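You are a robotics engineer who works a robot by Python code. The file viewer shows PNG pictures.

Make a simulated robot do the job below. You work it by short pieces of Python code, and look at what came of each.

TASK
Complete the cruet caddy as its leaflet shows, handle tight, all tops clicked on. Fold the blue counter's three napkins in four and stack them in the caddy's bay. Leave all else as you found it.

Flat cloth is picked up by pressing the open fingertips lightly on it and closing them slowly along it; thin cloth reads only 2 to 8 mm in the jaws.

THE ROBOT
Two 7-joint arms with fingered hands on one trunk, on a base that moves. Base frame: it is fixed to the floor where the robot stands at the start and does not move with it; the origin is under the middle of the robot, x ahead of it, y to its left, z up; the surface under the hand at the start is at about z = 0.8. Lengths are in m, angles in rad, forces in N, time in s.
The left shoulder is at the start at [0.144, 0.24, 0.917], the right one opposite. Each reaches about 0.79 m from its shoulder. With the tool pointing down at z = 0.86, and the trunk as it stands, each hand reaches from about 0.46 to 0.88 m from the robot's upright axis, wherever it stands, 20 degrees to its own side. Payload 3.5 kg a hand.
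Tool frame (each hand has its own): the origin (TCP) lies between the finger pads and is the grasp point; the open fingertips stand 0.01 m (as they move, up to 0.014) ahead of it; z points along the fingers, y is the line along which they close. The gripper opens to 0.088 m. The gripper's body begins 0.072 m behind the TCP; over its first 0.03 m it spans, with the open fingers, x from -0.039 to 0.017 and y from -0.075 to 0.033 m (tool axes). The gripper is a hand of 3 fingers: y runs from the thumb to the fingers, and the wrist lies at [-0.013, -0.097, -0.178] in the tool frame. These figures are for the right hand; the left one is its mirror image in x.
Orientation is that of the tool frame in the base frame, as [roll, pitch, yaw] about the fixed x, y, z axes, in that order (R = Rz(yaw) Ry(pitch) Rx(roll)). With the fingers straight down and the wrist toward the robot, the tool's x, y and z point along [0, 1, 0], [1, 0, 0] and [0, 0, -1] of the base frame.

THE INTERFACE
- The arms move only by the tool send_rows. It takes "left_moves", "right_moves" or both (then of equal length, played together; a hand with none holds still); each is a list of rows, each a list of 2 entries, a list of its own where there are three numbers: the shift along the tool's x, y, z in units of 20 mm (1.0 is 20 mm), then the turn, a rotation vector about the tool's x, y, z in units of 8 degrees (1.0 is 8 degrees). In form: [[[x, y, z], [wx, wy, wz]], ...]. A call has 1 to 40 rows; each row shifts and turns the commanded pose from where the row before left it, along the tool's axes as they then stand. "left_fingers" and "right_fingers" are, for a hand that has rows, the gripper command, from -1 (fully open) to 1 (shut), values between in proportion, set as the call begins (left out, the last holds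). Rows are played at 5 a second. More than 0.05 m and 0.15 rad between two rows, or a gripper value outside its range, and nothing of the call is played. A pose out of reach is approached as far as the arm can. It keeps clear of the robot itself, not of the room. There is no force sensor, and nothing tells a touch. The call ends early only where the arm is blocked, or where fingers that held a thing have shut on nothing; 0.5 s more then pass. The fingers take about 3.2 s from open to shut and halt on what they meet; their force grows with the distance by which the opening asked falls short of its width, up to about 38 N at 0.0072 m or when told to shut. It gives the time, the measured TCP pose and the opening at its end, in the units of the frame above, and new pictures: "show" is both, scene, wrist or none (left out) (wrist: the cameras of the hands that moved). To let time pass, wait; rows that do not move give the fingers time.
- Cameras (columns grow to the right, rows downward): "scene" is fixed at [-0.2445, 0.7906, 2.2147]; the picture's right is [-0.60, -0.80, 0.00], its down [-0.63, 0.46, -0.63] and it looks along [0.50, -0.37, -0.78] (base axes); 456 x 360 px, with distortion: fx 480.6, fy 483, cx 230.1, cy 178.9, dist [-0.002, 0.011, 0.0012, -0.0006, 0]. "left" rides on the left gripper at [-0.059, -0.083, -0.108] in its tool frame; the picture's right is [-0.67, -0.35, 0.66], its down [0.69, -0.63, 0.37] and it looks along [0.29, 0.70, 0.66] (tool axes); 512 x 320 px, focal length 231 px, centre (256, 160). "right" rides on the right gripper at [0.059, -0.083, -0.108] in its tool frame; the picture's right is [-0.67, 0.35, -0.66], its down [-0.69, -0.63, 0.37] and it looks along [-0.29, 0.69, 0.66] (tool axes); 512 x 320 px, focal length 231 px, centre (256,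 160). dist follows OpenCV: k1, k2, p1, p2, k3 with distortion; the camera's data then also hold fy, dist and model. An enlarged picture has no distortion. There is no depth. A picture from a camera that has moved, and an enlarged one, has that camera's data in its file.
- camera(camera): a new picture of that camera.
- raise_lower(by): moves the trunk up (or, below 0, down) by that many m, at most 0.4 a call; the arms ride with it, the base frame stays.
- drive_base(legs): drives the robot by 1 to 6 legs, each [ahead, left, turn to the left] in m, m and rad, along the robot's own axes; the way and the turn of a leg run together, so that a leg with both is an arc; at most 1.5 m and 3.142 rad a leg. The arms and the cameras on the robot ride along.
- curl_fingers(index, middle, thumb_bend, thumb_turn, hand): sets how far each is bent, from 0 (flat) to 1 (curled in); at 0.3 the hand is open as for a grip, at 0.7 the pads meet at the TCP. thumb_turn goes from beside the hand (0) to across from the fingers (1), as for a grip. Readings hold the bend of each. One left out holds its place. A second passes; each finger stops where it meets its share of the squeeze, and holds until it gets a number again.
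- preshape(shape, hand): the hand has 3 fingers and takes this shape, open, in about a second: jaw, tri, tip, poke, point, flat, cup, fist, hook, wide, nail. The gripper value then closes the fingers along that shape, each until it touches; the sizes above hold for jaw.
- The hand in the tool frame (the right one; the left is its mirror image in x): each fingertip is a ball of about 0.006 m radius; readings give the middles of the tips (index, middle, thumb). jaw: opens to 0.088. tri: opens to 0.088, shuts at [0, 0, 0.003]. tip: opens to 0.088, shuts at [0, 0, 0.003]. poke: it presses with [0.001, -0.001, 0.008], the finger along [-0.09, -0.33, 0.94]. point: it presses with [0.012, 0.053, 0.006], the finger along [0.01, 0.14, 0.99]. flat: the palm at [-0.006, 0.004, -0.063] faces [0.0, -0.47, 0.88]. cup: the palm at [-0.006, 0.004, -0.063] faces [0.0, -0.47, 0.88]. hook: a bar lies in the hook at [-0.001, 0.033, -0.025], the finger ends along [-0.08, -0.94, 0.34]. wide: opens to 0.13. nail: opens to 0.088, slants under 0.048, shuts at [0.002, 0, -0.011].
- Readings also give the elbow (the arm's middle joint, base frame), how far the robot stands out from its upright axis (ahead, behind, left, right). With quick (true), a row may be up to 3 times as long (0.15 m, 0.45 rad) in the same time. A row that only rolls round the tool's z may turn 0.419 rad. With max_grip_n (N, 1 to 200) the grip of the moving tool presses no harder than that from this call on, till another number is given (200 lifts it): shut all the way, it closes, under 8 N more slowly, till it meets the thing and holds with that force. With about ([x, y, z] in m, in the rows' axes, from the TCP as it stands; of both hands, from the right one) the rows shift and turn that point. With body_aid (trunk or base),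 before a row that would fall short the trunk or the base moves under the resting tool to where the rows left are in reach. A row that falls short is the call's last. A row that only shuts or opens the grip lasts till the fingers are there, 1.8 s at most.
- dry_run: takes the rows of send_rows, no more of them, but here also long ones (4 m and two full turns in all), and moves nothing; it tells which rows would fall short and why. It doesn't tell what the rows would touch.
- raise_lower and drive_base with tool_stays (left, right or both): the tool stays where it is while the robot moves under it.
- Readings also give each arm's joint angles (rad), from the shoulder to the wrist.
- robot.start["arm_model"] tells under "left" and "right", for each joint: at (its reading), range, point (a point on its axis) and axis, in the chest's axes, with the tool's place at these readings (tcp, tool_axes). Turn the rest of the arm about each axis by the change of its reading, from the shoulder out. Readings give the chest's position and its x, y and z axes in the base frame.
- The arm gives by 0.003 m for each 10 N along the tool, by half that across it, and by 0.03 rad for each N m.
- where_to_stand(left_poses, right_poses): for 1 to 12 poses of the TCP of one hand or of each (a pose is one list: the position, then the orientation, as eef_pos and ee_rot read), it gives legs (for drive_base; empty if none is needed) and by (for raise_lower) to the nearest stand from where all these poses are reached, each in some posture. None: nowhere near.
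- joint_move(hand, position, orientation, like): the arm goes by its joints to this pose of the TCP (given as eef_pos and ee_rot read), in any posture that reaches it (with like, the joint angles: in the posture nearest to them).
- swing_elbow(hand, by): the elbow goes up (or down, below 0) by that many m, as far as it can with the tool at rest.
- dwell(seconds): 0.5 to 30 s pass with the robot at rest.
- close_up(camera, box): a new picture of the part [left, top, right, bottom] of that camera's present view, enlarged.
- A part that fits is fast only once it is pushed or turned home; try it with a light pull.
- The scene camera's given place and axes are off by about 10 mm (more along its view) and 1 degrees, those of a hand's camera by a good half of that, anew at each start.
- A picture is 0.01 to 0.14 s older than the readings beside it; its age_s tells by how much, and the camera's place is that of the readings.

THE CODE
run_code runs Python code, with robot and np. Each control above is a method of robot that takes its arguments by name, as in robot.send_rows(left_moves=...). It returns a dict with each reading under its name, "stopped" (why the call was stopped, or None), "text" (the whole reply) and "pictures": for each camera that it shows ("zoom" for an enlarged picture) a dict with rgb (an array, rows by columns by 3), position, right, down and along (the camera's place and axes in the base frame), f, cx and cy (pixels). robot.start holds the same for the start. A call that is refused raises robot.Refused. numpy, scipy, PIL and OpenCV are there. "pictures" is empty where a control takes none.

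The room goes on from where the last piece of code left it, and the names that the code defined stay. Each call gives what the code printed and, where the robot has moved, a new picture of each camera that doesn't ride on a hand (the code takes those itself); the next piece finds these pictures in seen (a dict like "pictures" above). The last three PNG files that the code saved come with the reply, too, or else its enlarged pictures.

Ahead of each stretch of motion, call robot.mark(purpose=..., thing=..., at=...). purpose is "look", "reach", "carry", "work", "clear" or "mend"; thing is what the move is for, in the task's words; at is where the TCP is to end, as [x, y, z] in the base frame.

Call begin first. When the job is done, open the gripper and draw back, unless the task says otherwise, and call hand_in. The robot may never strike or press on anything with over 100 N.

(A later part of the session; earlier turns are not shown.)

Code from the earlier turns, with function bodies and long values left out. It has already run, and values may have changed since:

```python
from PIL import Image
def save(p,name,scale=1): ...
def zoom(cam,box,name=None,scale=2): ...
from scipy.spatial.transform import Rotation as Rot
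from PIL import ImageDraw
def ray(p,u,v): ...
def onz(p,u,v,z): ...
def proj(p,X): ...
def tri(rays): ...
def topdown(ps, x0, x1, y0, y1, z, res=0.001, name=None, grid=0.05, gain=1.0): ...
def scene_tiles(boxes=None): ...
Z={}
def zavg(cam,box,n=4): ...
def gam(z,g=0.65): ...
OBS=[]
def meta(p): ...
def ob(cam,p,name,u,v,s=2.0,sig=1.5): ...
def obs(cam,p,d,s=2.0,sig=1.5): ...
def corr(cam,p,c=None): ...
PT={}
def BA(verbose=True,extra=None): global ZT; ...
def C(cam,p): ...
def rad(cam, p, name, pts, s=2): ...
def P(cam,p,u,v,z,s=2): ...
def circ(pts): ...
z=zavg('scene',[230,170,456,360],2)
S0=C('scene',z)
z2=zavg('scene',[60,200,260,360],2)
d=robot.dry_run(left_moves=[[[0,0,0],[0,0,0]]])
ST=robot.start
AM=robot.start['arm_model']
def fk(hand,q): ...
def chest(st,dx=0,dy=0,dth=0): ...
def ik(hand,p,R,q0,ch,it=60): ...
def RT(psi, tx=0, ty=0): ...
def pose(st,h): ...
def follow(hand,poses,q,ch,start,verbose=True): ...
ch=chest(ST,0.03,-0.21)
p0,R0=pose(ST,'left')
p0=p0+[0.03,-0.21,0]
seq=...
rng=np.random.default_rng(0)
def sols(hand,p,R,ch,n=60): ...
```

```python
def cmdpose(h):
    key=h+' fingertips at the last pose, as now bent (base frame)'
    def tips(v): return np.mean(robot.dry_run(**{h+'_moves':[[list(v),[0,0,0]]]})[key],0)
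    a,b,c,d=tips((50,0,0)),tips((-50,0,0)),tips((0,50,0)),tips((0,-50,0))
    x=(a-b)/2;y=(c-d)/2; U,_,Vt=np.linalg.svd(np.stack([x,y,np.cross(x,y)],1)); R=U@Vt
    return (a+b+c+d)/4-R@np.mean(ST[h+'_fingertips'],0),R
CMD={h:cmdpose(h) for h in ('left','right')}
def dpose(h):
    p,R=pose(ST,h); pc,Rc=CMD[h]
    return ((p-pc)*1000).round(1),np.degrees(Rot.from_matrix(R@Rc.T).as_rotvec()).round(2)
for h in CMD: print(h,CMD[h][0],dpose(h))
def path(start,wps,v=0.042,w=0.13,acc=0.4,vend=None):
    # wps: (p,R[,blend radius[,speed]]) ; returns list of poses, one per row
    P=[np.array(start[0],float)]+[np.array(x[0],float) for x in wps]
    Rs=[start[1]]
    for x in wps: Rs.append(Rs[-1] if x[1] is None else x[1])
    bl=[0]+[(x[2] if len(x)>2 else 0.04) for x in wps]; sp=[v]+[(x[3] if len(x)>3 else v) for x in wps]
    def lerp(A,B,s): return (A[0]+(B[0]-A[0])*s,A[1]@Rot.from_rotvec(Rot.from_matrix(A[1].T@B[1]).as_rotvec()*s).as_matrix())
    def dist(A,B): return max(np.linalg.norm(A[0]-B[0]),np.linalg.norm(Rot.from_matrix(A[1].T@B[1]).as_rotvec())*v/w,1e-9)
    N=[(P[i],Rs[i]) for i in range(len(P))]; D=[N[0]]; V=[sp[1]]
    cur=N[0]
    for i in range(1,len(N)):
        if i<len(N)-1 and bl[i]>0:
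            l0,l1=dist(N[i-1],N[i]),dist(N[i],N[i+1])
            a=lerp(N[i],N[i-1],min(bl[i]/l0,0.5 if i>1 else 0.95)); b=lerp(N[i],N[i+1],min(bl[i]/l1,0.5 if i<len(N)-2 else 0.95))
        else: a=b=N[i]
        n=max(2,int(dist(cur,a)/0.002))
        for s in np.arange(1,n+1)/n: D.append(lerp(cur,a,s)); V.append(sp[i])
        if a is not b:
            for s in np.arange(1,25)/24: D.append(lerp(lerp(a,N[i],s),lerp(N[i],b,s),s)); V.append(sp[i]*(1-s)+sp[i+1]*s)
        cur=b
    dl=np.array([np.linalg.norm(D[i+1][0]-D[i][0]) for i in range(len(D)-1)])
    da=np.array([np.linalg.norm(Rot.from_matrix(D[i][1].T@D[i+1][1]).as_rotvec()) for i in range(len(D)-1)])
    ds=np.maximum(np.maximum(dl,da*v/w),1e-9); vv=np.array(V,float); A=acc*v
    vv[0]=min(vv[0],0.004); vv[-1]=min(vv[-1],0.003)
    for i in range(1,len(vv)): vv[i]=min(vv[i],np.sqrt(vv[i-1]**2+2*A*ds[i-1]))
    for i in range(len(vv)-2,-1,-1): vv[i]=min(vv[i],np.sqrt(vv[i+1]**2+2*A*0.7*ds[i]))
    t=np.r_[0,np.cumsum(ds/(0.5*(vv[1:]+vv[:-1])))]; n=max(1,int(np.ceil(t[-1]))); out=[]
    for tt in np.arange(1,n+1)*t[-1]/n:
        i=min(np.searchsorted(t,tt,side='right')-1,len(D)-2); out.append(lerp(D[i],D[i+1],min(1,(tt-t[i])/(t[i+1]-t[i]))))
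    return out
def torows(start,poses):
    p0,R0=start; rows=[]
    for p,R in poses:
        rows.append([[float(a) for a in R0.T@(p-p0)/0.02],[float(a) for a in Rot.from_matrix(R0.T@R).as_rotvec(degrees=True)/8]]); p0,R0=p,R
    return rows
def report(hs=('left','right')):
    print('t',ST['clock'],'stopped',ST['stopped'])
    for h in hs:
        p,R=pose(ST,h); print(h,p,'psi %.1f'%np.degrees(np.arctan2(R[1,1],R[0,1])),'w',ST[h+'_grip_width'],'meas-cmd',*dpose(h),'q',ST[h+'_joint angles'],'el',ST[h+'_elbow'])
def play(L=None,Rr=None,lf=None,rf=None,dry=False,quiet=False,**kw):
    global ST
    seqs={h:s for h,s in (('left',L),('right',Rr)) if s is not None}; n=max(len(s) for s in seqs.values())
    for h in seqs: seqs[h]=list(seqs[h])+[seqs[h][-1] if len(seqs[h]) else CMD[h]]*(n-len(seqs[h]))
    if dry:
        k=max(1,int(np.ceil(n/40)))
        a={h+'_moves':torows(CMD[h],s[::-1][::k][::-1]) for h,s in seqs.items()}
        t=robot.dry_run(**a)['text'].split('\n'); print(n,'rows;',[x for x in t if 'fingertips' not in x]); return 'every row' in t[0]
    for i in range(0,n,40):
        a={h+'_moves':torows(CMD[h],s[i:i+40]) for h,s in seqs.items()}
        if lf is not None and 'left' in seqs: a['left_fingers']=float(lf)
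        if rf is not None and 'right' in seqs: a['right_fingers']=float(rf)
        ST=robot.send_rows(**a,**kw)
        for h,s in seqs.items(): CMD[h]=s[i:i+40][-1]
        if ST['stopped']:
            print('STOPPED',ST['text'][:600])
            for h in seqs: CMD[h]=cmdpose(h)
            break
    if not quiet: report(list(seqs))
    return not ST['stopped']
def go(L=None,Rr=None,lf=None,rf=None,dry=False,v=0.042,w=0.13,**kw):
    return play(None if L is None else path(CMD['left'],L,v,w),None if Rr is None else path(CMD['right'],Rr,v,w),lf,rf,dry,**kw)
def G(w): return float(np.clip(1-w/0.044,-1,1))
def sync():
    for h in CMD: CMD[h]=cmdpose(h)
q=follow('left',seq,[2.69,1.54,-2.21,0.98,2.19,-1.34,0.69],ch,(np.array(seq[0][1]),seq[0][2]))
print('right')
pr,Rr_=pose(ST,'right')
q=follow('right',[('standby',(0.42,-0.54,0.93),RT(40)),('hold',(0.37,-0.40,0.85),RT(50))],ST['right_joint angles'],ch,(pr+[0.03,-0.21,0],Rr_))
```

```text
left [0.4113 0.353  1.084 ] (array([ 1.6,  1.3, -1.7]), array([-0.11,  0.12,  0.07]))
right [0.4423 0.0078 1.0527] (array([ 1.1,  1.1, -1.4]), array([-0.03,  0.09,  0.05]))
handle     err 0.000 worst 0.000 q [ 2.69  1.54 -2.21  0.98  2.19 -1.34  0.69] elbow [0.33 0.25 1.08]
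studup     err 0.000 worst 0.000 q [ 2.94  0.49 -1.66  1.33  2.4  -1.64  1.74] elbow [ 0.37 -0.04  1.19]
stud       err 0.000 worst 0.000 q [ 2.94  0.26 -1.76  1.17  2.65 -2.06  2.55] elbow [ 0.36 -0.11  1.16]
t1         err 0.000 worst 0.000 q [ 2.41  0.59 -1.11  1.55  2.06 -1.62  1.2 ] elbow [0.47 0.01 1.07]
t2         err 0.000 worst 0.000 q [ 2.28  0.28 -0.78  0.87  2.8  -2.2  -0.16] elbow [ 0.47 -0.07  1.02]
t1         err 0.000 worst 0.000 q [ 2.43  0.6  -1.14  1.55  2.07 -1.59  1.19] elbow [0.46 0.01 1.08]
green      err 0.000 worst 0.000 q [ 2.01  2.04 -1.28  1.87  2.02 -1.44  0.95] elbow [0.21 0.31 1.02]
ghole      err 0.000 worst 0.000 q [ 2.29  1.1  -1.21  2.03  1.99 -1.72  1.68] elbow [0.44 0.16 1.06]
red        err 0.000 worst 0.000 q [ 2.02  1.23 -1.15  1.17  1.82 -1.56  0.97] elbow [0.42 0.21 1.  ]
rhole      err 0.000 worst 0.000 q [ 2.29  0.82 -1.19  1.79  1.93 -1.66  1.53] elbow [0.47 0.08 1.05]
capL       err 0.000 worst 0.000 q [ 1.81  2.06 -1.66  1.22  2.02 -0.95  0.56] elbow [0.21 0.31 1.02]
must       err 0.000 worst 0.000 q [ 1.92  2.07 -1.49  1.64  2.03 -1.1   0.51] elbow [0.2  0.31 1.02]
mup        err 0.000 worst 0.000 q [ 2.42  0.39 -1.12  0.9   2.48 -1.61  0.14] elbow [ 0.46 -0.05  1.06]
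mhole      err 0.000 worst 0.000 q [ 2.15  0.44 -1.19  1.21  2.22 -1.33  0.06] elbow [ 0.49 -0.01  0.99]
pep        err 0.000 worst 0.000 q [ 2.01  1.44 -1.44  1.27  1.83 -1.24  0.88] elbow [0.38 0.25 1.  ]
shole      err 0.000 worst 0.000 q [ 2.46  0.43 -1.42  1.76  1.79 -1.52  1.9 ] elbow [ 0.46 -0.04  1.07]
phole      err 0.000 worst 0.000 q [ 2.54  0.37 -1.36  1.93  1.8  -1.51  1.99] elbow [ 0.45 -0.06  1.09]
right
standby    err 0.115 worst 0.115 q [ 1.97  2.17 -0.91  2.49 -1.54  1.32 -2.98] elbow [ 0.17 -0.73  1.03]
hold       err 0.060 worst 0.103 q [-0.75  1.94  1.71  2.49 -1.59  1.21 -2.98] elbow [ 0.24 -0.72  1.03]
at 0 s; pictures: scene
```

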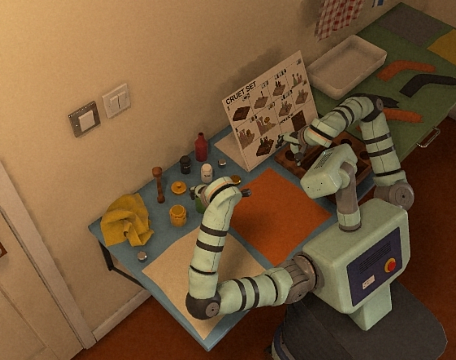

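```python
import time
def mosaic(cam,k=4,box=None):
    W,H=(456,360) if cam=='scene' else (512,320)
    bw,bh=W//k,H//k
    x0,y0,nx,ny=(0,0,k,k) if box is None else box
    rows=[];first=None
    for j in range(ny):
        row=[]
        for i in range(nx):
            z=zoom(cam,[x0+i*bw,y0+j*bh,x0+(i+1)*bw,y0+(j+1)*bh]); row.append(z['rgb'])
            if first is None: first=z
        rows.append(np.concatenate(row,1))
    m=dict(first); m['rgb']=np.concatenate(rows,0); m['cam']=cam; return m
t=time.time()
M={}
M['L0']=mosaic('left'); M['R0']=mosaic('right'); M['S0']=mosaic('scene',6,(76,60,5,5))
print(time.time()-t,meta(M['L0']),meta(M['S0']))
for lab,p,R in [('standby',(0.50,-0.56,0.93),RT(65)),('hold',(0.38,-0.40,0.85),RT(80))]:
    print(lab)
    for q,el in sorted(sols('right',p,R,ch,50),key=lambda s:-s[1][2])[:16]: print(q.round(2),el.round(2))
Image.new('RGB',(8,8)).save('a.png')
```

```text
12.345701217651367 {'position': array([0.3294, 0.296 , 1.1902]), 'right': array([-0.3473, -0.6711, -0.6551]), 'down': array([-0.6307,  0.6841, -0.3664]), 'along': array([ 0.694 ,  0.286 , -0.6607]), 'f': 924.5, 'cx': 1024.0, 'cy': 640.0, 'age_s': 0.034, 'cam': 'left'} {'position': array([-0.2445,  0.7906,  2.2147]), 'right': array([-0.5962, -0.8028,  0.    ]), 'down': array([-0.6252,  0.4642, -0.6274]), 'along': array([ 0.5037, -0.3741, -0.7787]), 'f': 2886.0, 'cx': 925.1, 'cy': 711.4, 'age_s': 0.046, 'cam': 'scene'}
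standby
[ 2.91  0.33  2.03  1.9   0.36  2.24 -0.15] [ 0.39 -0.39  1.17]
[ 2.86  0.3   1.99  1.9   0.33  2.34 -0.24] [ 0.4  -0.38  1.16]
[ 0.71  2.55 -0.45  1.84 -2.8  -1.31 -0.99] [ 0.19 -0.64  1.15]
[ 0.71  2.55 -0.45  1.84 -2.8  -1.31 -0.99] [ 0.19 -0.64  1.15]
[ 0.71  2.55 -0.45  1.84 -2.8  -1.31 -0.99] [ 0.19 -0.64  1.15]
[ 0.71  2.54 -0.45  1.84 -2.8  -1.31 -0.99] [ 0.19 -0.64  1.15]
[ 0.71  2.54 -0.45  1.84 -0.4   1.31  1.41] [ 0.19 -0.64  1.15]
[ 2.82  0.29  1.96  1.9   0.3   2.41 -0.3 ] [ 0.4  -0.38  1.15]
[ 0.73  2.52 -0.44  1.84 -2.83 -1.31 -0.96] [ 0.19 -0.64  1.15]
[ 0.74  2.52 -0.44  1.84 -2.84 -1.31 -0.96] [ 0.19 -0.64  1.15]
[ 0.74  2.51 -0.44  1.84 -0.45  1.32  1.46] [ 0.19 -0.64  1.15]
[ 2.8   0.28  1.93  1.9  -0.95 -2.46 -1.58] [ 0.41 -0.38  1.15]
[ 2.76  0.26  1.9   1.91  0.24  2.54 -0.42] [ 0.41 -0.37  1.14]
[ 2.74  0.26  1.89  1.91  0.21  2.59 -0.48] [ 0.42 -0.37  1.13]
[ 2.67  0.23  1.82  1.91  0.04  2.83 -0.72] [ 0.43 -0.37  1.12]
[ 2.67  0.23  1.82  1.91 -0.56 -2.84 -1.31] [ 0.43 -0.37  1.12]
hold
[-0.9   1.83  1.69  2.48  2.55 -1.12 -0.12] [ 0.21 -0.73  1.02]
[-0.82  1.83  1.62  2.48  2.55 -1.13 -0.11] [ 0.21 -0.73  1.02]
[-0.73  1.83  1.53  2.48  2.56 -1.14 -0.11] [ 0.21 -0.73  1.01]
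[-0.68  1.83  1.49  2.48 -1.2   1.14  2.42] [ 0.21 -0.73  1.01]
[-0.56  1.83  1.39  2.48  2.56 -1.15 -0.09] [ 0.21 -0.73  1.01]
[-0.46  1.83  1.3   2.49  2.57 -1.16 -0.08] [ 0.22 -0.74  1.01]
[-0.46  1.83  1.3   2.49 -1.21  1.16  2.43] [ 0.22 -0.74  1.01]
[-0.45  1.83  1.29  2.49  2.57 -1.16 -0.08] [ 0.22 -0.74  1.01]
[-0.36  1.83  1.21  2.49 -1.21  1.17  2.43] [ 0.22 -0.74  1.01]
[-0.36  1.83  1.2   2.49 -1.21  1.17  2.43] [ 0.22 -0.74  1.  ]
[-0.32  1.83  1.17  2.49 -1.21  1.18  2.44] [ 0.22 -0.74  1.  ]
[-0.28  1.82  1.13  2.49 -1.21  1.18  2.44] [ 0.22 -0.74  1.  ]
[-0.27  1.82  1.13  2.49 -1.21  1.18  2.44] [ 0.22 -0.74  1.  ]
[-0.26  1.82  1.12  2.49  2.58 -1.18 -0.06] [ 0.22 -0.74  1.  ]
[-0.24  1.82  1.1   2.49 -1.21  1.18  2.44] [ 0.22 -0.74  1.  ]
[-0.17  1.82  1.04  2.49  2.58 -1.19 -0.04] [ 0.22 -0.74  1.  ]
at 0 s; pictures: a.png
```

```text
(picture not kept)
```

```python
robot.mark(purpose='reach',thing='caddy handle',at=[0.694,0.351,0.96])
ST=robot.drive_base(legs=[[0.028,-0.21,0.0]])
print(ST['text'])
sync()
M['L1']=mosaic('left'); M['R1']=mosaic('right'); M['S1']=mosaic('scene',6,(76,60,5,5))
def show(m,name,box=None,scale=0.6,g=0.7):
    a=m['rgb'] if box is None else m['rgb'][box[1]:box[3],box[0]:box[2]]
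    im=Image.fromarray((255*(a/255.)**g).astype(np.uint8)); im=im.resize((int(im.width*scale),int(im.height*scale)),Image.LANCZOS); im.save(name)
show(M['L1'],'a.png');show(M['R1'],'b.png');show(M['S1'],'c.png',scale=0.55)
```

```text
clock: 2.1
left_eef_pos: [0.44, 0.142, 1.0827]
left_ee_rot: [3.142, 0.0, 1.573]
left_grip_width: 0.0878
left_shape: jaw
left_bend: [0.3, 0.3, 0.3, 0.97]
left_fingertips: [[-0.0047, 0.0488, 0.0026], [0.0088, 0.0495, 0.0026], [0.0, -0.0501, 0.0005]]
left_joint angles: [0.368, 1.948, 1.183, 1.829, 2.854, -2.485, 1.649]
left_elbow: [0.223, 0.299, 1.043]
right_eef_pos: [0.4706, -0.2032, 1.0511]
right_ee_rot: [-3.14, 0.0, 1.569]
right_grip_width: 0.0878
right_shape: jaw
right_bend: [0.3, 0.3, 0.3, 0.97]
right_fingertips: [[0.0048, 0.049, 0.0018], [-0.0089, 0.05, 0.0031], [0.0003, -0.05, 0.001]]
right_joint angles: [2.658, 0.813, -1.089, 1.826, -2.374, 2.44, -2.466]
right_elbow: [0.412, -0.487, 1.145]
trunk travel left (down, up): [-0.04, 0.415]
robot x, y, heading: [0.0296, -0.2115, -0.003]
stands out: [0.51, 0.25, 0.58, 0.34]
chest position: [0.1326, -0.2108, 0.9346]
chest axes: [[0.899, 0.0002, -0.438], [-0.0004, 1.0, -0.0003], [0.438, 0.0005, 0.899]]
at 2 s; pictures: scene, a.png, b.png, c.png
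```

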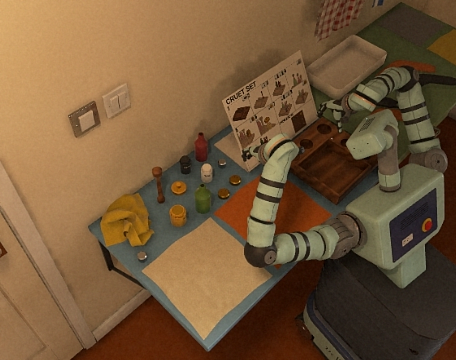

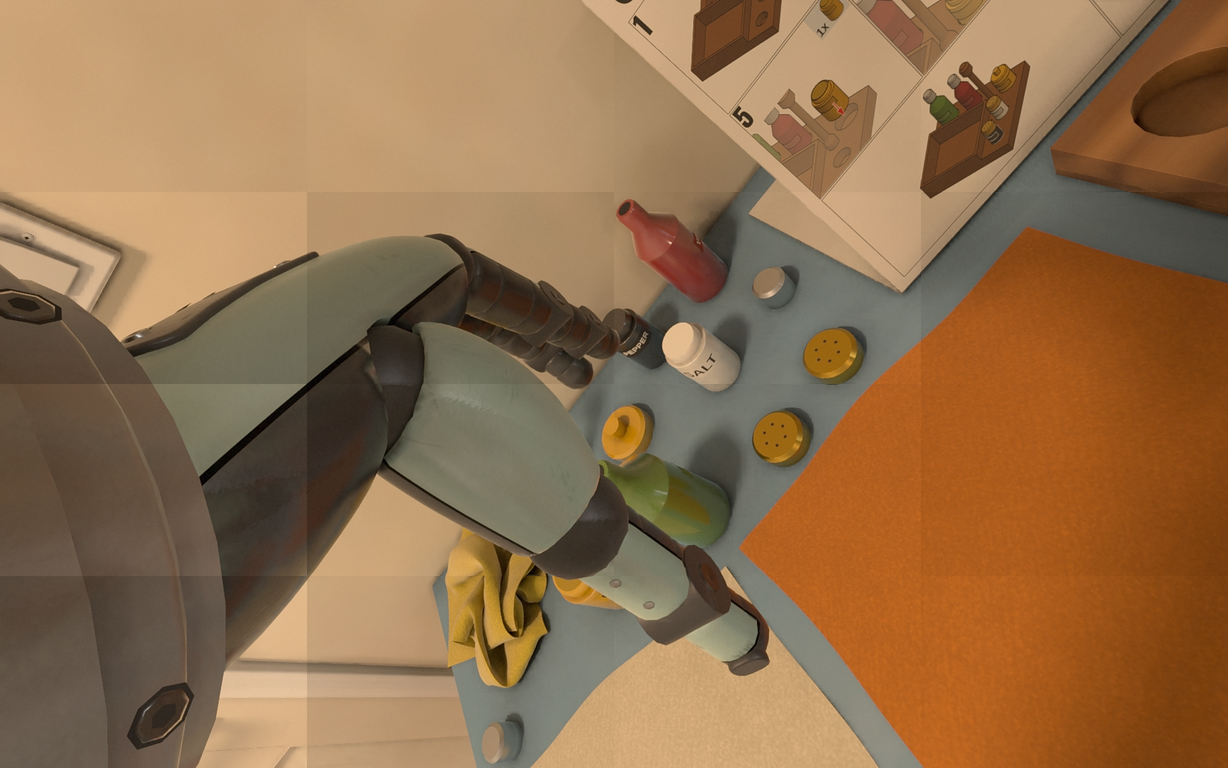

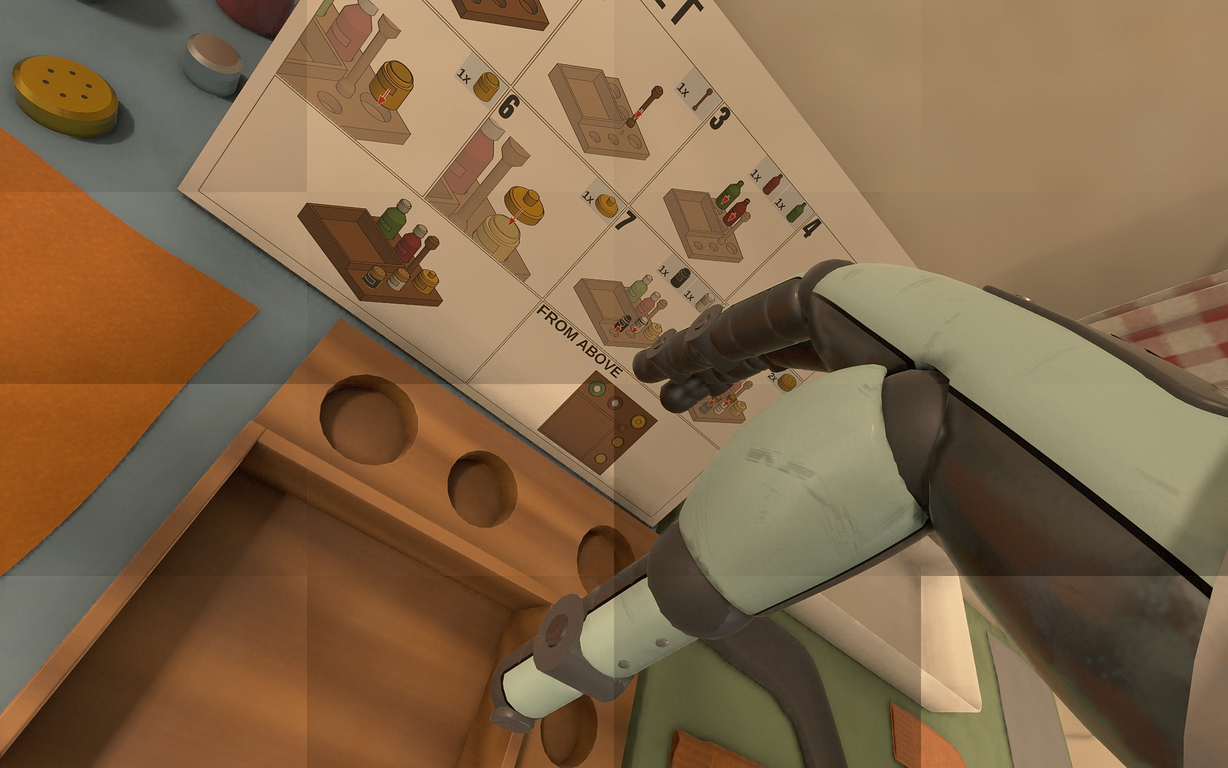

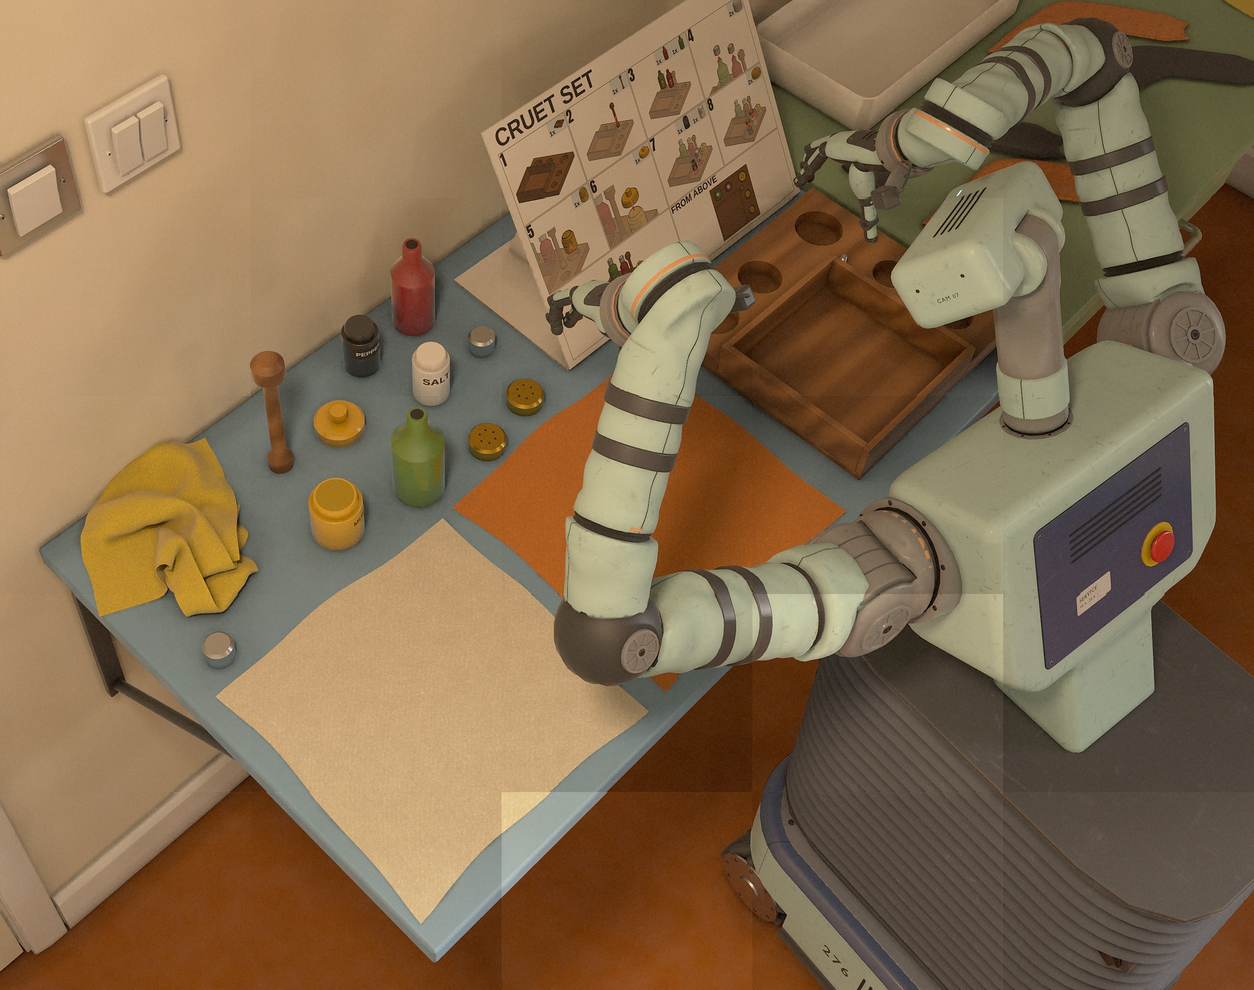

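```python
def mosaic(cam,k=4,box=None):
    W,H=(456,360) if cam=='scene' else (512,320)
    bw,bh=W//k,H//k
    x0,y0,nx,ny=(0,0,k,k) if box is None else box
    full=robot.camera(camera=cam)['pictures'][cam]['rgb'].astype(float)
    rows=[];first=None
    for j in range(ny):
        row=[]
        for i in range(nx):
            b=[x0+i*bw,y0+j*bh,x0+(i+1)*bw,y0+(j+1)*bh]
            z=zoom(cam,b); g=full[b[1]:b[3],b[0]:b[2]].mean()/z['rgb'].mean()
            row.append(np.clip(z['rgb']*g,0,255).astype(np.uint8))
            if first is None: first=z
        rows.append(np.concatenate(row,1))
    m=dict(first); m['rgb']=np.concatenate(rows,0); m['cam']=cam; return m
from scipy.ndimage import map_coordinates,gaussian_filter
def samp(img,uv): return np.stack([map_coordinates(img[...,c],[uv[...,1]-0.5,uv[...,0]-0.5],order=1,mode='nearest') for c in range(3)],-1)
def fimg(m):
    if '_f' not in m: m['_f']=gaussian_filter((m['rgb']/255.)**0.6,(0.8,0.8,0))
    return m['_f']
def meta(p): return {k:v for k,v in p.items() if k not in('rgb','_f')}
def fitc(m,c,r,search=0.006,fitr=True,arc=None):
    # horizontal circle at height c[2]; maximise edge strength; returns centre, radius, score
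    q=corr(m['cam'],meta(m)); img=fimg(m); th=np.linspace(0,2*np.pi,72,endpoint=False) if arc is None else np.radians(np.linspace(arc[0],arc[1],72))
    U=np.stack([np.cos(th),np.sin(th),0*th],1)
    def score(x,y,rr,d=1.2):
        Pp=np.array([x,y,c[2]])+rr*U; uv=proj(q,Pp); t=proj(q,Pp+1e-4*np.stack([-U[:,1],U[:,0],0*th],1))-uv
        n=np.stack([t[:,1],-t[:,0]],1); n/=np.linalg.norm(n,axis=1)[:,None]
        return np.sqrt(np.linalg.norm(samp(img,uv+d*n)-samp(img,uv-d*n),axis=1)).mean()
    px=np.linalg.norm(np.array(c)-q['position'])/q['f']; st=max(px*1.5,search/12)
    g=np.arange(-search,search+1e-9,st)
    best=max((score(c[0]+a,c[1]+b,r,2),a,b) for a in g for b in g)
    from scipy.optimize import minimize
    x0=np.array([c[0]+best[1],c[1]+best[2],r])
    f=lambda x:-score(x0[0]+x[0]*px,x0[1]+x[1]*px,r+(x[2]*px if fitr else 0))
    s=minimize(f,np.zeros(3),method='Nelder-Mead',options=dict(initial_simplex=np.r_[np.zeros((1,3)),np.eye(3)*1.0],xatol=0.03,fatol=1e-5))
    return np.array([x0[0]+s.x[0]*px,x0[1]+s.x[1]*px,c[2]]),r+(s.x[2]*px if fitr else 0),-s.fun
def ring(c,r,n=48):
    th=np.linspace(0,2*np.pi,n+1); return np.array(c)+r*np.stack([np.cos(th),np.sin(th),0*th],1)
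def crop(m,c,size,curves=(),label='',out=240,g=0.7,dots=True):
    q=corr(m['cam'],meta(m)); uv=proj(q,c); h=size*q['f']/((np.array(c)-q['position'])@q['along'])
    im=Image.fromarray((255*(m['rgb']/255.)**g).astype(np.uint8)).transform((out,out),Image.EXTENT,(uv[0]-h,uv[1]-h,uv[0]+h,uv[1]+h),Image.BICUBIC)
    D=ImageDraw.Draw(im)
    for cv in curves:
        pts=(proj(q,cv)-uv+h)*out/(2*h)
        if dots:
            for p in pts: D.ellipse([p[0]-0.7,p[1]-0.7,p[0]+0.7,p[1]+0.7],fill=(0,255,255))
        else: D.line([tuple(p) for p in pts],fill=(0,255,255))
    D.text((3,3),label,fill=(255,255,255)); im.info['map']=(uv-h,2*h/out); return im
def gallery(ims,name,cols=6):
    w=ims[0].width; cols=min(cols,len(ims)); I=Image.new('RGB',(cols*w,((len(ims)-1)//cols+1)*w))
    for i,im in enumerate(ims): I.paste(im,((i%cols)*w,(i//cols)*w))
    I.save(name)
RAD=dict(red=0.0068,green=0.0068,salt=0.0155,pepper=0.0155,knob=0.009,must=0.0205,gA=0.0175,gB=0.0175,capR=0.0125,capL=0.0125,handle=0.011,hG=0.030,hR=0.027,hM=0.030,hS=0.023,hP=0.023)
PT['green']=np.array([0.58,0.248,0.93]); PT['capL']=np.array([0.528,0.523,0.822])
PT.update(hG=np.array([0.567,-0.163,0.822]),hR=np.array([0.580,-0.255,0.822]),hM=np.array([0.598,-0.369,0.822]),hS=np.array([0.492,-0.381,0.822]),hP=np.array([0.4025,-0.394,0.822]))
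FIT={}
def fits(lst,name='a.png',search=0.007):
    ims=[]
    for k,ns in lst.items():
        for n in ns:
            c,r,s=fitc(M[k],PT[n],RAD[n],search); FIT[k,n]=proj(corr(M[k]['cam'],meta(M[k])),c)
            ims.append(crop(M[k],c,max(0.018,RAD[n]*1.7),[ring(c,r,24)],'%s %s r%.1f d%.1f,%.1f'%(k,n,r*1000,*((c-PT[n])[:2]*1000))))
    gallery(ims,name)
fits({'L0':['red','green','salt','pepper','knob','must','gA','gB','capR','handle'],'R0':['red','salt','pepper','knob','gA','gB','capR','hM'],'L1':['red','salt','knob','gA','gB','capR','capL']},'a.png')
fits({'R1':['gB','capR','hG','hR','hM','hS'],'S1':['red','green','salt','pepper','knob','must','gA','gB','capR','capL','handle','hR','hM']},'b.png',0.009)
```

```text
at 2 s; pictures: a.png, b.png
```

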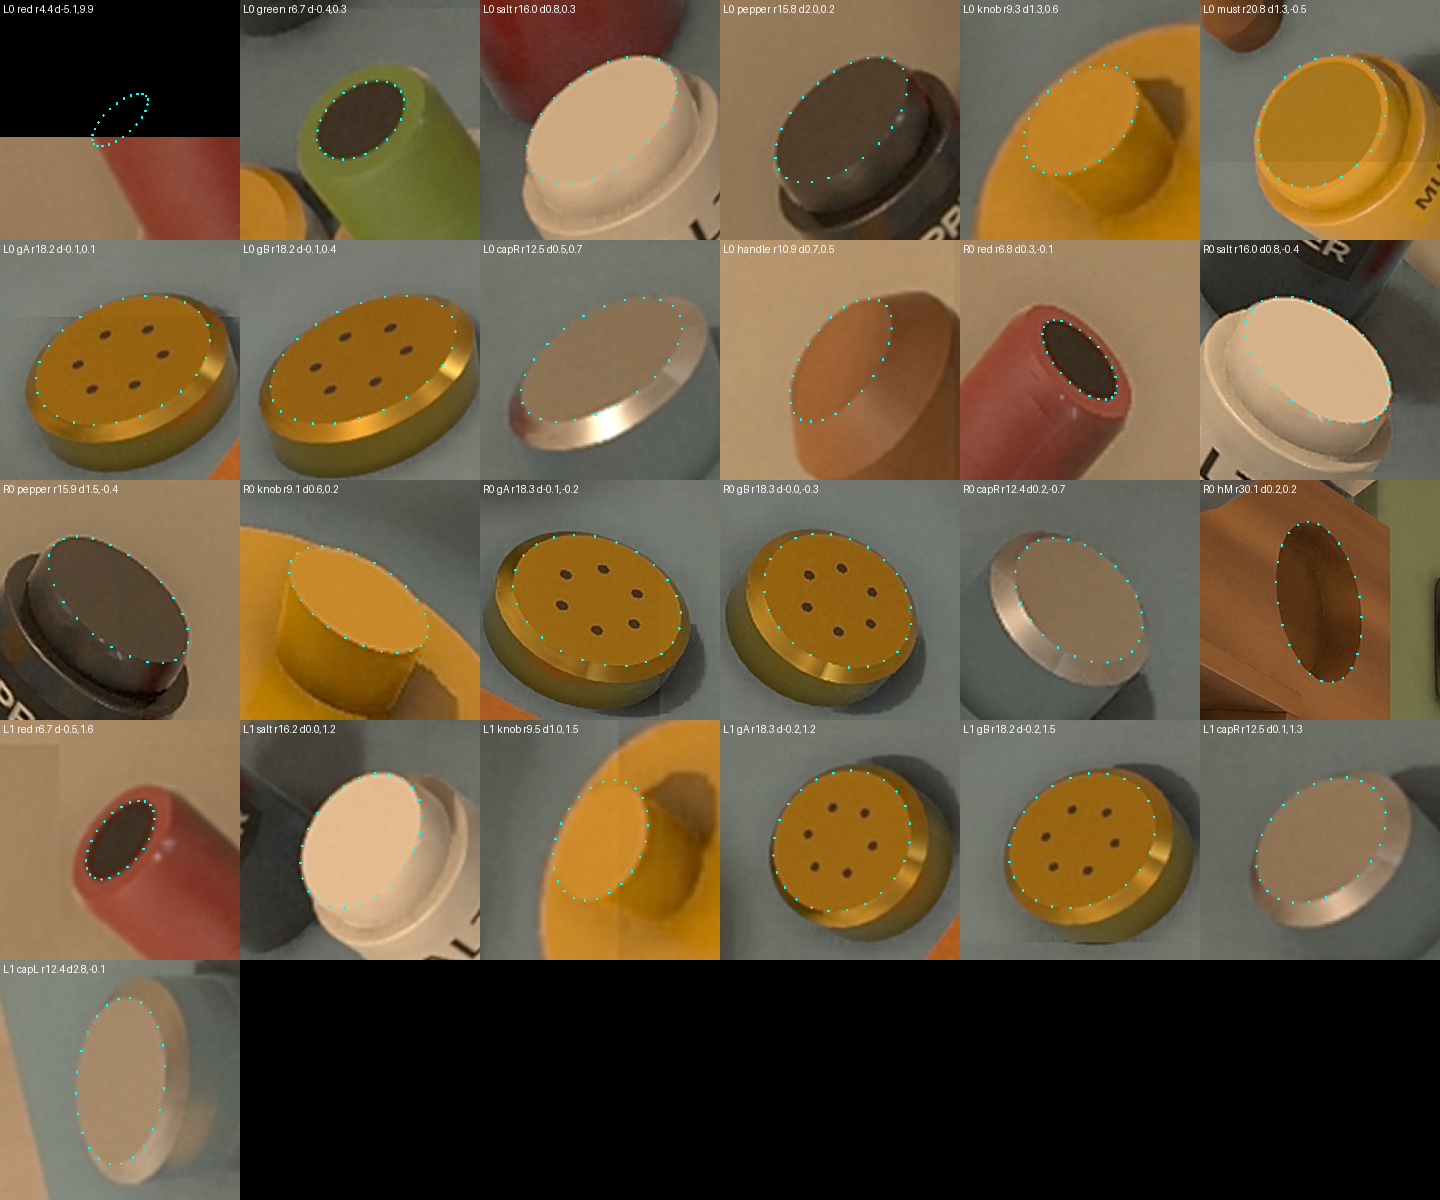

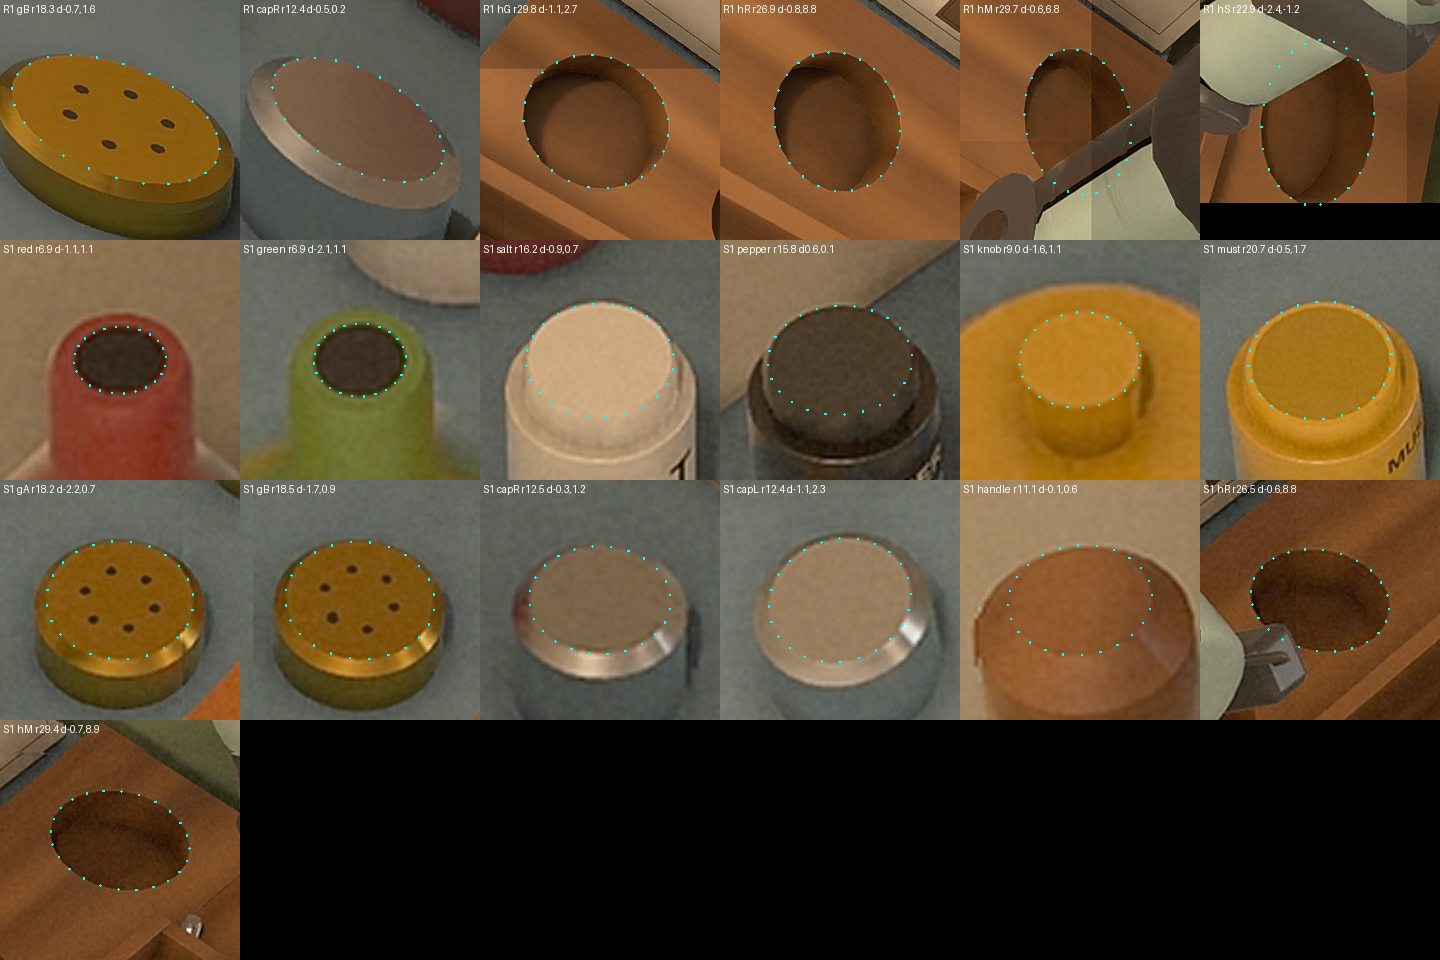

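```python
OBS[:]=[o for o in OBS if o[2] not in RAD]
RAD.update(salt=0.016,pepper=0.016,gA=0.0183,gB=0.0183,must=0.0206)
def addfits(skip=()):
    for (k,n),uv in list(FIT.items()):
        if (k,n) not in skip: OBS.append((M[k]['cam'],meta(M[k]),n,uv[0],uv[1],0.5))
    FIT.clear()
addfits([('L0','red'),('L0','must')])
ob('left',Z['l1'],'must',543,458)
BA()
ch=chest(ST)
q=ST['right_joint angles']
for q0 in ([2.0,1.9,-1.3,1.9,2.5,-1.2,0.0],[2.3,1.9,-1.6,1.9,2.5,-1.2,0.0],[2.0,1.9,-1.3,1.9,-1.2,1.2,2.0],[2.0,1.9,-1.3,1.9,-2.5,-1.2,-0.5]):
    print(ik('right',(0.50,-0.56,0.93),RT(65),q0,ch))
print(ik('left',(0.67,0.34,1.03),RT(25),[2.5,1.54,-2.0,0.98,2.19,-1.34,0.69],ch))
Image.new('RGB',(8,8)).save('a.png')
```

```text
scene [-0.018  -0.0074  0.0074 -0.013   0.0332 -0.0149] [0.0093 0.0079 0.0058 0.0054 0.0058 0.0033]
left [-0.0017  0.003  -0.0041 -0.001  -0.0091 -0.0054] [0.0034 0.0036 0.0042 0.0049 0.006  0.0017]
right [0.0006 0.0017 0.0036 0.0045 0.008  0.0099] [0.0033 0.0034 0.0042 0.006  0.0054 0.0031]
ZT 0.8012 0.004
cadBL [ 0.601  -0.1018  0.8312] [6.2 5.3 7. ] [('r', 1.4), ('s', 1.1)]
capL [0.5315 0.5244 0.8222] [4.9 3.6 4.3] [('l', 0.6), ('s', 0.6)]
capR [0.6986 0.0772 0.8244] [4.8 3.7 4.3] [('l', 0.4), ('r', 0.5), ('l', 0.0), ('r', 0.7), ('s', 0.3)]
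gA [0.583  0.1546 0.8171] [4.8 3.6 4. ] [('l', 0.4), ('r', 0.4), ('l', 0.3), ('s', 1.2)]
gB [0.6079 0.0836 0.8175] [4.8 3.6 4. ] [('l', 0.2), ('r', 0.7), ('l', 0.4), ('r', 0.3), ('s', 0.5)]
green [0.5833 0.2471 0.9275] [4.8 3.6 4.6] [('l', 0.3), ('s', 0.3)]
hM [ 0.5922 -0.3543  0.8315] [5.1 3.6 4.9] [('r', 0.2), ('r', 0.4), ('s', 0.5)]
hR [ 0.5763 -0.2426  0.8289] [4.9 3.6 4.5] [('r', 0.1), ('s', 0.1)]
handle [0.6964 0.3508 0.9763] [4.6 3.5 4.6] [('l', 0.8), ('s', 0.7)]
knob [0.6994 0.2719 0.8298] [4.8 3.7 4.5] [('l', 0.6), ('r', 0.1), ('l', 0.5), ('s', 1.7)]
leafBL [0.8018 0.0413 0.8025] [5.2 3.9 4.9] [('r', 0.3), ('l', 0.7), ('s', 0.9)]
must [0.5901 0.3463 0.8598] [4.9 3.6 4.5] [('s', 0.6), ('l', 0.9)]
pepper [0.759  0.2025 0.8679] [4.7 3.7 4.6] [('l', 0.1), ('r', 0.4), ('s', 0.4)]
red [0.7787 0.1171 0.9292] [4.5 3.6 4.7] [('r', 0.1), ('l', 0.3), ('s', 0.1)]
salt [0.6805 0.161  0.8682] [4.6 3.6 4.3] [('l', 0.5), ('r', 0.2), ('l', 0.6), ('s', 0.4)]
t_beFR [0.533  0.2505 0.8021] [4.8 3.6 4. ] [('r', 0.3), ('l', 0.4)]
t_orFL [0.5373 0.233  0.8021] [4.9 3.6 4.1] [('r', 0.5), ('l', 1.3)]
t_orFR [ 0.5861 -0.0649  0.8023] [5.  3.9 4.1] [('r', 0.6), ('s', 0.6)]
yel [0.7716 0.3992 0.8015] [5.3 3.8 5.2] [('l', 0.9), ('s', 0.7)]
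(array([ 2.3627,  2.0342, -1.5376,  1.9061,  2.8286, -1.6364, -0.2199]), np.float64(4.755070561302163e-06), array([ 0.2107, -0.7349,  1.0165]))
(array([ 2.3661,  2.0344, -1.5407,  1.9063,  2.8278, -1.6364, -0.2195]), np.float64(0.0001278530548688986), array([ 0.2107, -0.735 ,  1.0164]))
(array([ 2.0486,  2.04  , -1.2473,  1.9019, -1.2328,  1.6048,  1.9274]), np.float64(2.574774811792081e-06), array([ 0.2074, -0.7328,  1.0245]))
(array([ 0.7023,  2.5402, -0.4321,  1.8318, -2.8076, -1.309 , -0.985 ]), np.float64(7.763597920998143e-06), array([ 0.1874, -0.6391,  1.1539]))
(array([ 2.7196,  1.5361, -1.9847,  0.9139,  2.165 , -1.6137,  0.7659]), np.float64(1.2139469021997982e-05), array([0.3229, 0.2484, 1.0886]))
at 2 s; pictures: a.png
```

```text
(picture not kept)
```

```python
def trace(h,q0,q1,n=10):
    for s in np.linspace(0,1,n+1):
        x,R,pts,_=fk(h,np.array(q0)*(1-s)+np.array(q1)*s); print(round(s,1),'tcp',(ch[0]+ch[1]@x).round(2),'z',(ch[1]@R)[:,2].round(2),'wrist',(ch[0]+ch[1]@pts[5]).round(2),'elbow',(ch[0]+ch[1]@pts[3]).round(2))
qr,e,el=ik('right',(0.48,-0.57,0.94),RT(55),[2.0,1.9,-1.3,1.9,2.4,-1.4,0.0],ch); print(qr,e,el); trace('right',ST['right_joint angles'],qr)
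ql,e,el=ik('left',(0.665,0.338,1.04),RT(25),[2.3,1.54,-1.6,0.98,2.19,-1.34,0.69],ch); print(ql,e,el); trace('left',ST['left_joint angles'],ql)
def tipcrop(m,st,h,i):
    p,R=pose(st,h); c=p+R@np.array(st[h+'_fingertips'][i]); q=corr(h,meta(m)); d=c-q['position']; d/=np.linalg.norm(d); a=np.cross(d,[0,0,1.]); a/=np.linalg.norm(a); b=np.cross(d,a); th=np.linspace(0,2*np.pi,25)
    return crop(m,c,0.016,[c+0.006*(np.outer(np.cos(th),a)+np.outer(np.sin(th),b))],h+str(i),out=360)
gallery([tipcrop(M[k],ST,h,i) for k,h in (('L1','left'),('R1','right')) for i in range(3)],'a.png',3)
```

```text
[ 2.0781  2.1464 -1.2285  1.9822  2.8072 -1.5734 -0.1033] 7.892048607038215e-06 [ 0.1749 -0.7332  1.0225]
0.0 tcp [ 0.47 -0.2   1.05] z [ 0.  0. -1.] wrist [ 0.37 -0.22  1.23] elbow [ 0.41 -0.49  1.14]
0.1 tcp [ 0.45 -0.2   1.04] z [-0.29  0.19 -0.94] wrist [ 0.4  -0.26  1.23] elbow [ 0.41 -0.53  1.13]
0.2 tcp [ 0.41 -0.19  1.06] z [-0.58  0.46 -0.67] wrist [ 0.43 -0.3   1.23] elbow [ 0.41 -0.57  1.12]
0.3 tcp [ 0.4  -0.18  1.13] z [-0.69  0.7  -0.17] wrist [ 0.46 -0.35  1.22] elbow [ 0.39 -0.6   1.1 ]
0.4 tcp [ 0.43 -0.2   1.22] z [-0.47  0.78  0.42] wrist [ 0.48 -0.4   1.21] elbow [ 0.37 -0.64  1.08]
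0.5 tcp [ 0.51 -0.26  1.28] z [0.05 0.6  0.8 ] wrist [ 0.49 -0.45  1.19] elbow [ 0.35 -0.67  1.07]
0.6 tcp [ 0.61 -0.36  1.27] z [0.63 0.25 0.73] wrist [ 0.49 -0.49  1.18] elbow [ 0.32 -0.69  1.05]
0.7 tcp [ 0.67 -0.46  1.19] z [ 0.96 -0.1   0.25] wrist [ 0.49 -0.54  1.16] elbow [ 0.29 -0.71  1.04]
0.8 tcp [ 0.66 -0.54  1.08] z [ 0.89 -0.26 -0.38] wrist [ 0.48 -0.58  1.15] elbow [ 0.25 -0.72  1.03]
0.9 tcp [ 0.59 -0.57  0.98] z [ 0.49 -0.19 -0.85] wrist [ 0.46 -0.62  1.13] elbow [ 0.21 -0.73  1.03]
1.0 tcp [ 0.48 -0.57  0.94] z [ 0.  0. -1.] wrist [ 0.43 -0.66  1.12] elbow [ 0.17 -0.73  1.02]
[ 2.5461  1.5538 -1.6366  0.9149  2.0692 -1.7593  0.8293] 1.706409168682645e-05 [0.3288 0.2529 1.075 ]
0.0 tcp [0.44 0.14 1.09] z [ 0.  0. -1.] wrist [0.34 0.15 1.26] elbow [0.22 0.3  1.04]
0.1 tcp [0.46 0.17 1.08] z [-0.01 -0.1  -0.99] wrist [0.36 0.19 1.26] elbow [0.23 0.3  1.03]
0.2 tcp [0.49 0.19 1.07] z [-0.02 -0.19 -0.98] wrist [0.39 0.23 1.25] elbow [0.23 0.31 1.02]
0.3 tcp [0.52 0.21 1.06] z [-0.02 -0.27 -0.96] wrist [0.42 0.26 1.23] elbow [0.25 0.31 1.01]
0.4 tcp [0.55 0.23 1.05] z [-0.03 -0.32 -0.95] wrist [0.45 0.28 1.22] elbow [0.26 0.31 1.01]
0.5 tcp [0.58 0.25 1.03] z [-0.04 -0.34 -0.94] wrist [0.49 0.3  1.2 ] elbow [0.28 0.3  1.01]
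0.6 tcp [0.61 0.26 1.02] z [-0.04 -0.33 -0.94] wrist [0.52 0.31 1.19] elbow [0.29 0.29 1.01]
0.7 tcp [0.63 0.27 1.01] z [-0.04 -0.29 -0.95] wrist [0.54 0.31 1.19] elbow [0.31 0.29 1.02]
0.8 tcp [0.65 0.28 1.01] z [-0.03 -0.23 -0.97] wrist [0.56 0.31 1.19] elbow [0.32 0.28 1.03]
0.9 tcp [0.66 0.31 1.02] z [-0.02 -0.13 -0.99] wrist [0.57 0.31 1.2 ] elbow [0.33 0.26 1.05]
1.0 tcp [0.66 0.34 1.04] z [ 0.  0. -1.] wrist [0.57 0.31 1.22] elbow [0.33 0.25 1.07]
at 2 s; pictures: a.png
```

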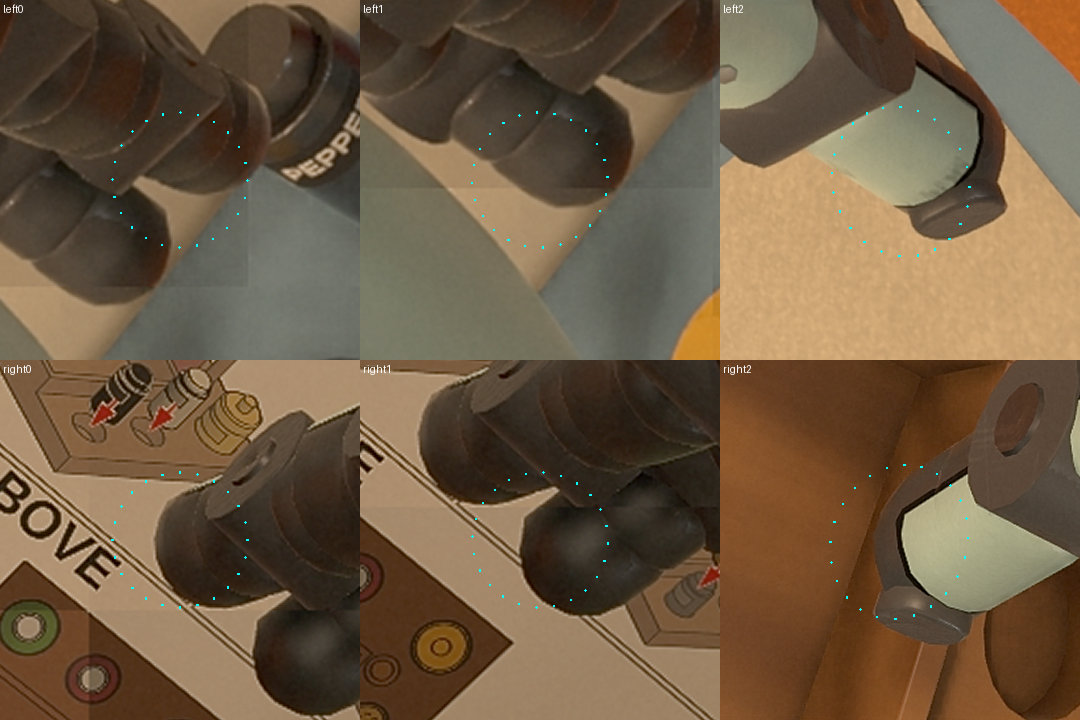

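```python
def eul(R): return [float(a) for a in Rot.from_matrix(R).as_euler('xyz')]
def jm(h,p,R,like):
    global ST
    ST=robot.joint_move(hand=h,position=[float(a) for a in p],orientation=eul(R),like=[float(a) for a in like]); sync(); report([h])
TIPS0={h:(dict(ST),) for h in ('left','right')}
robot.mark(purpose='reach',thing='caddy (ready to steady it)',at=[0.48,-0.57,0.94])
jm('right',(0.48,-0.57,0.94),RT(55),qr)
robot.mark(purpose='reach',thing='caddy handle',at=[0.696,0.351,0.96])
jm('left',(0.665,0.338,1.04),RT(25),ql)
M['L2']=mosaic('left'); M['R2']=mosaic('right'); M['S2']=mosaic('scene',6,(76,60,5,3))
show(M['L2'],'a.png');show(M['R2'],'b.png');show(M['S2'],'c.png',scale=0.55)
```

```text
t 7.1 stopped None
right [ 0.4806 -0.5699  0.9387] psi 55.0 w 0.0878 meas-cmd [ 0.6  0.2 -1.3] [-0.33  0.09  0.03] q [2.101, 2.154, -1.241, 1.99, 2.808, -1.585, -0.096] el [0.172, -0.732, 1.022]
t 11.5 stopped None
left [0.6648 0.3378 1.0399] psi 25.2 w 0.0878 meas-cmd [-0.4 -0.5  0. ] [-0.14  0.29  0.23] q [2.498, 1.564, -1.531, 0.932, 2.046, -1.813, 0.862] el [0.328, 0.256, 1.071]
at 11 s; pictures: scene, a.png, b.png, c.png
```

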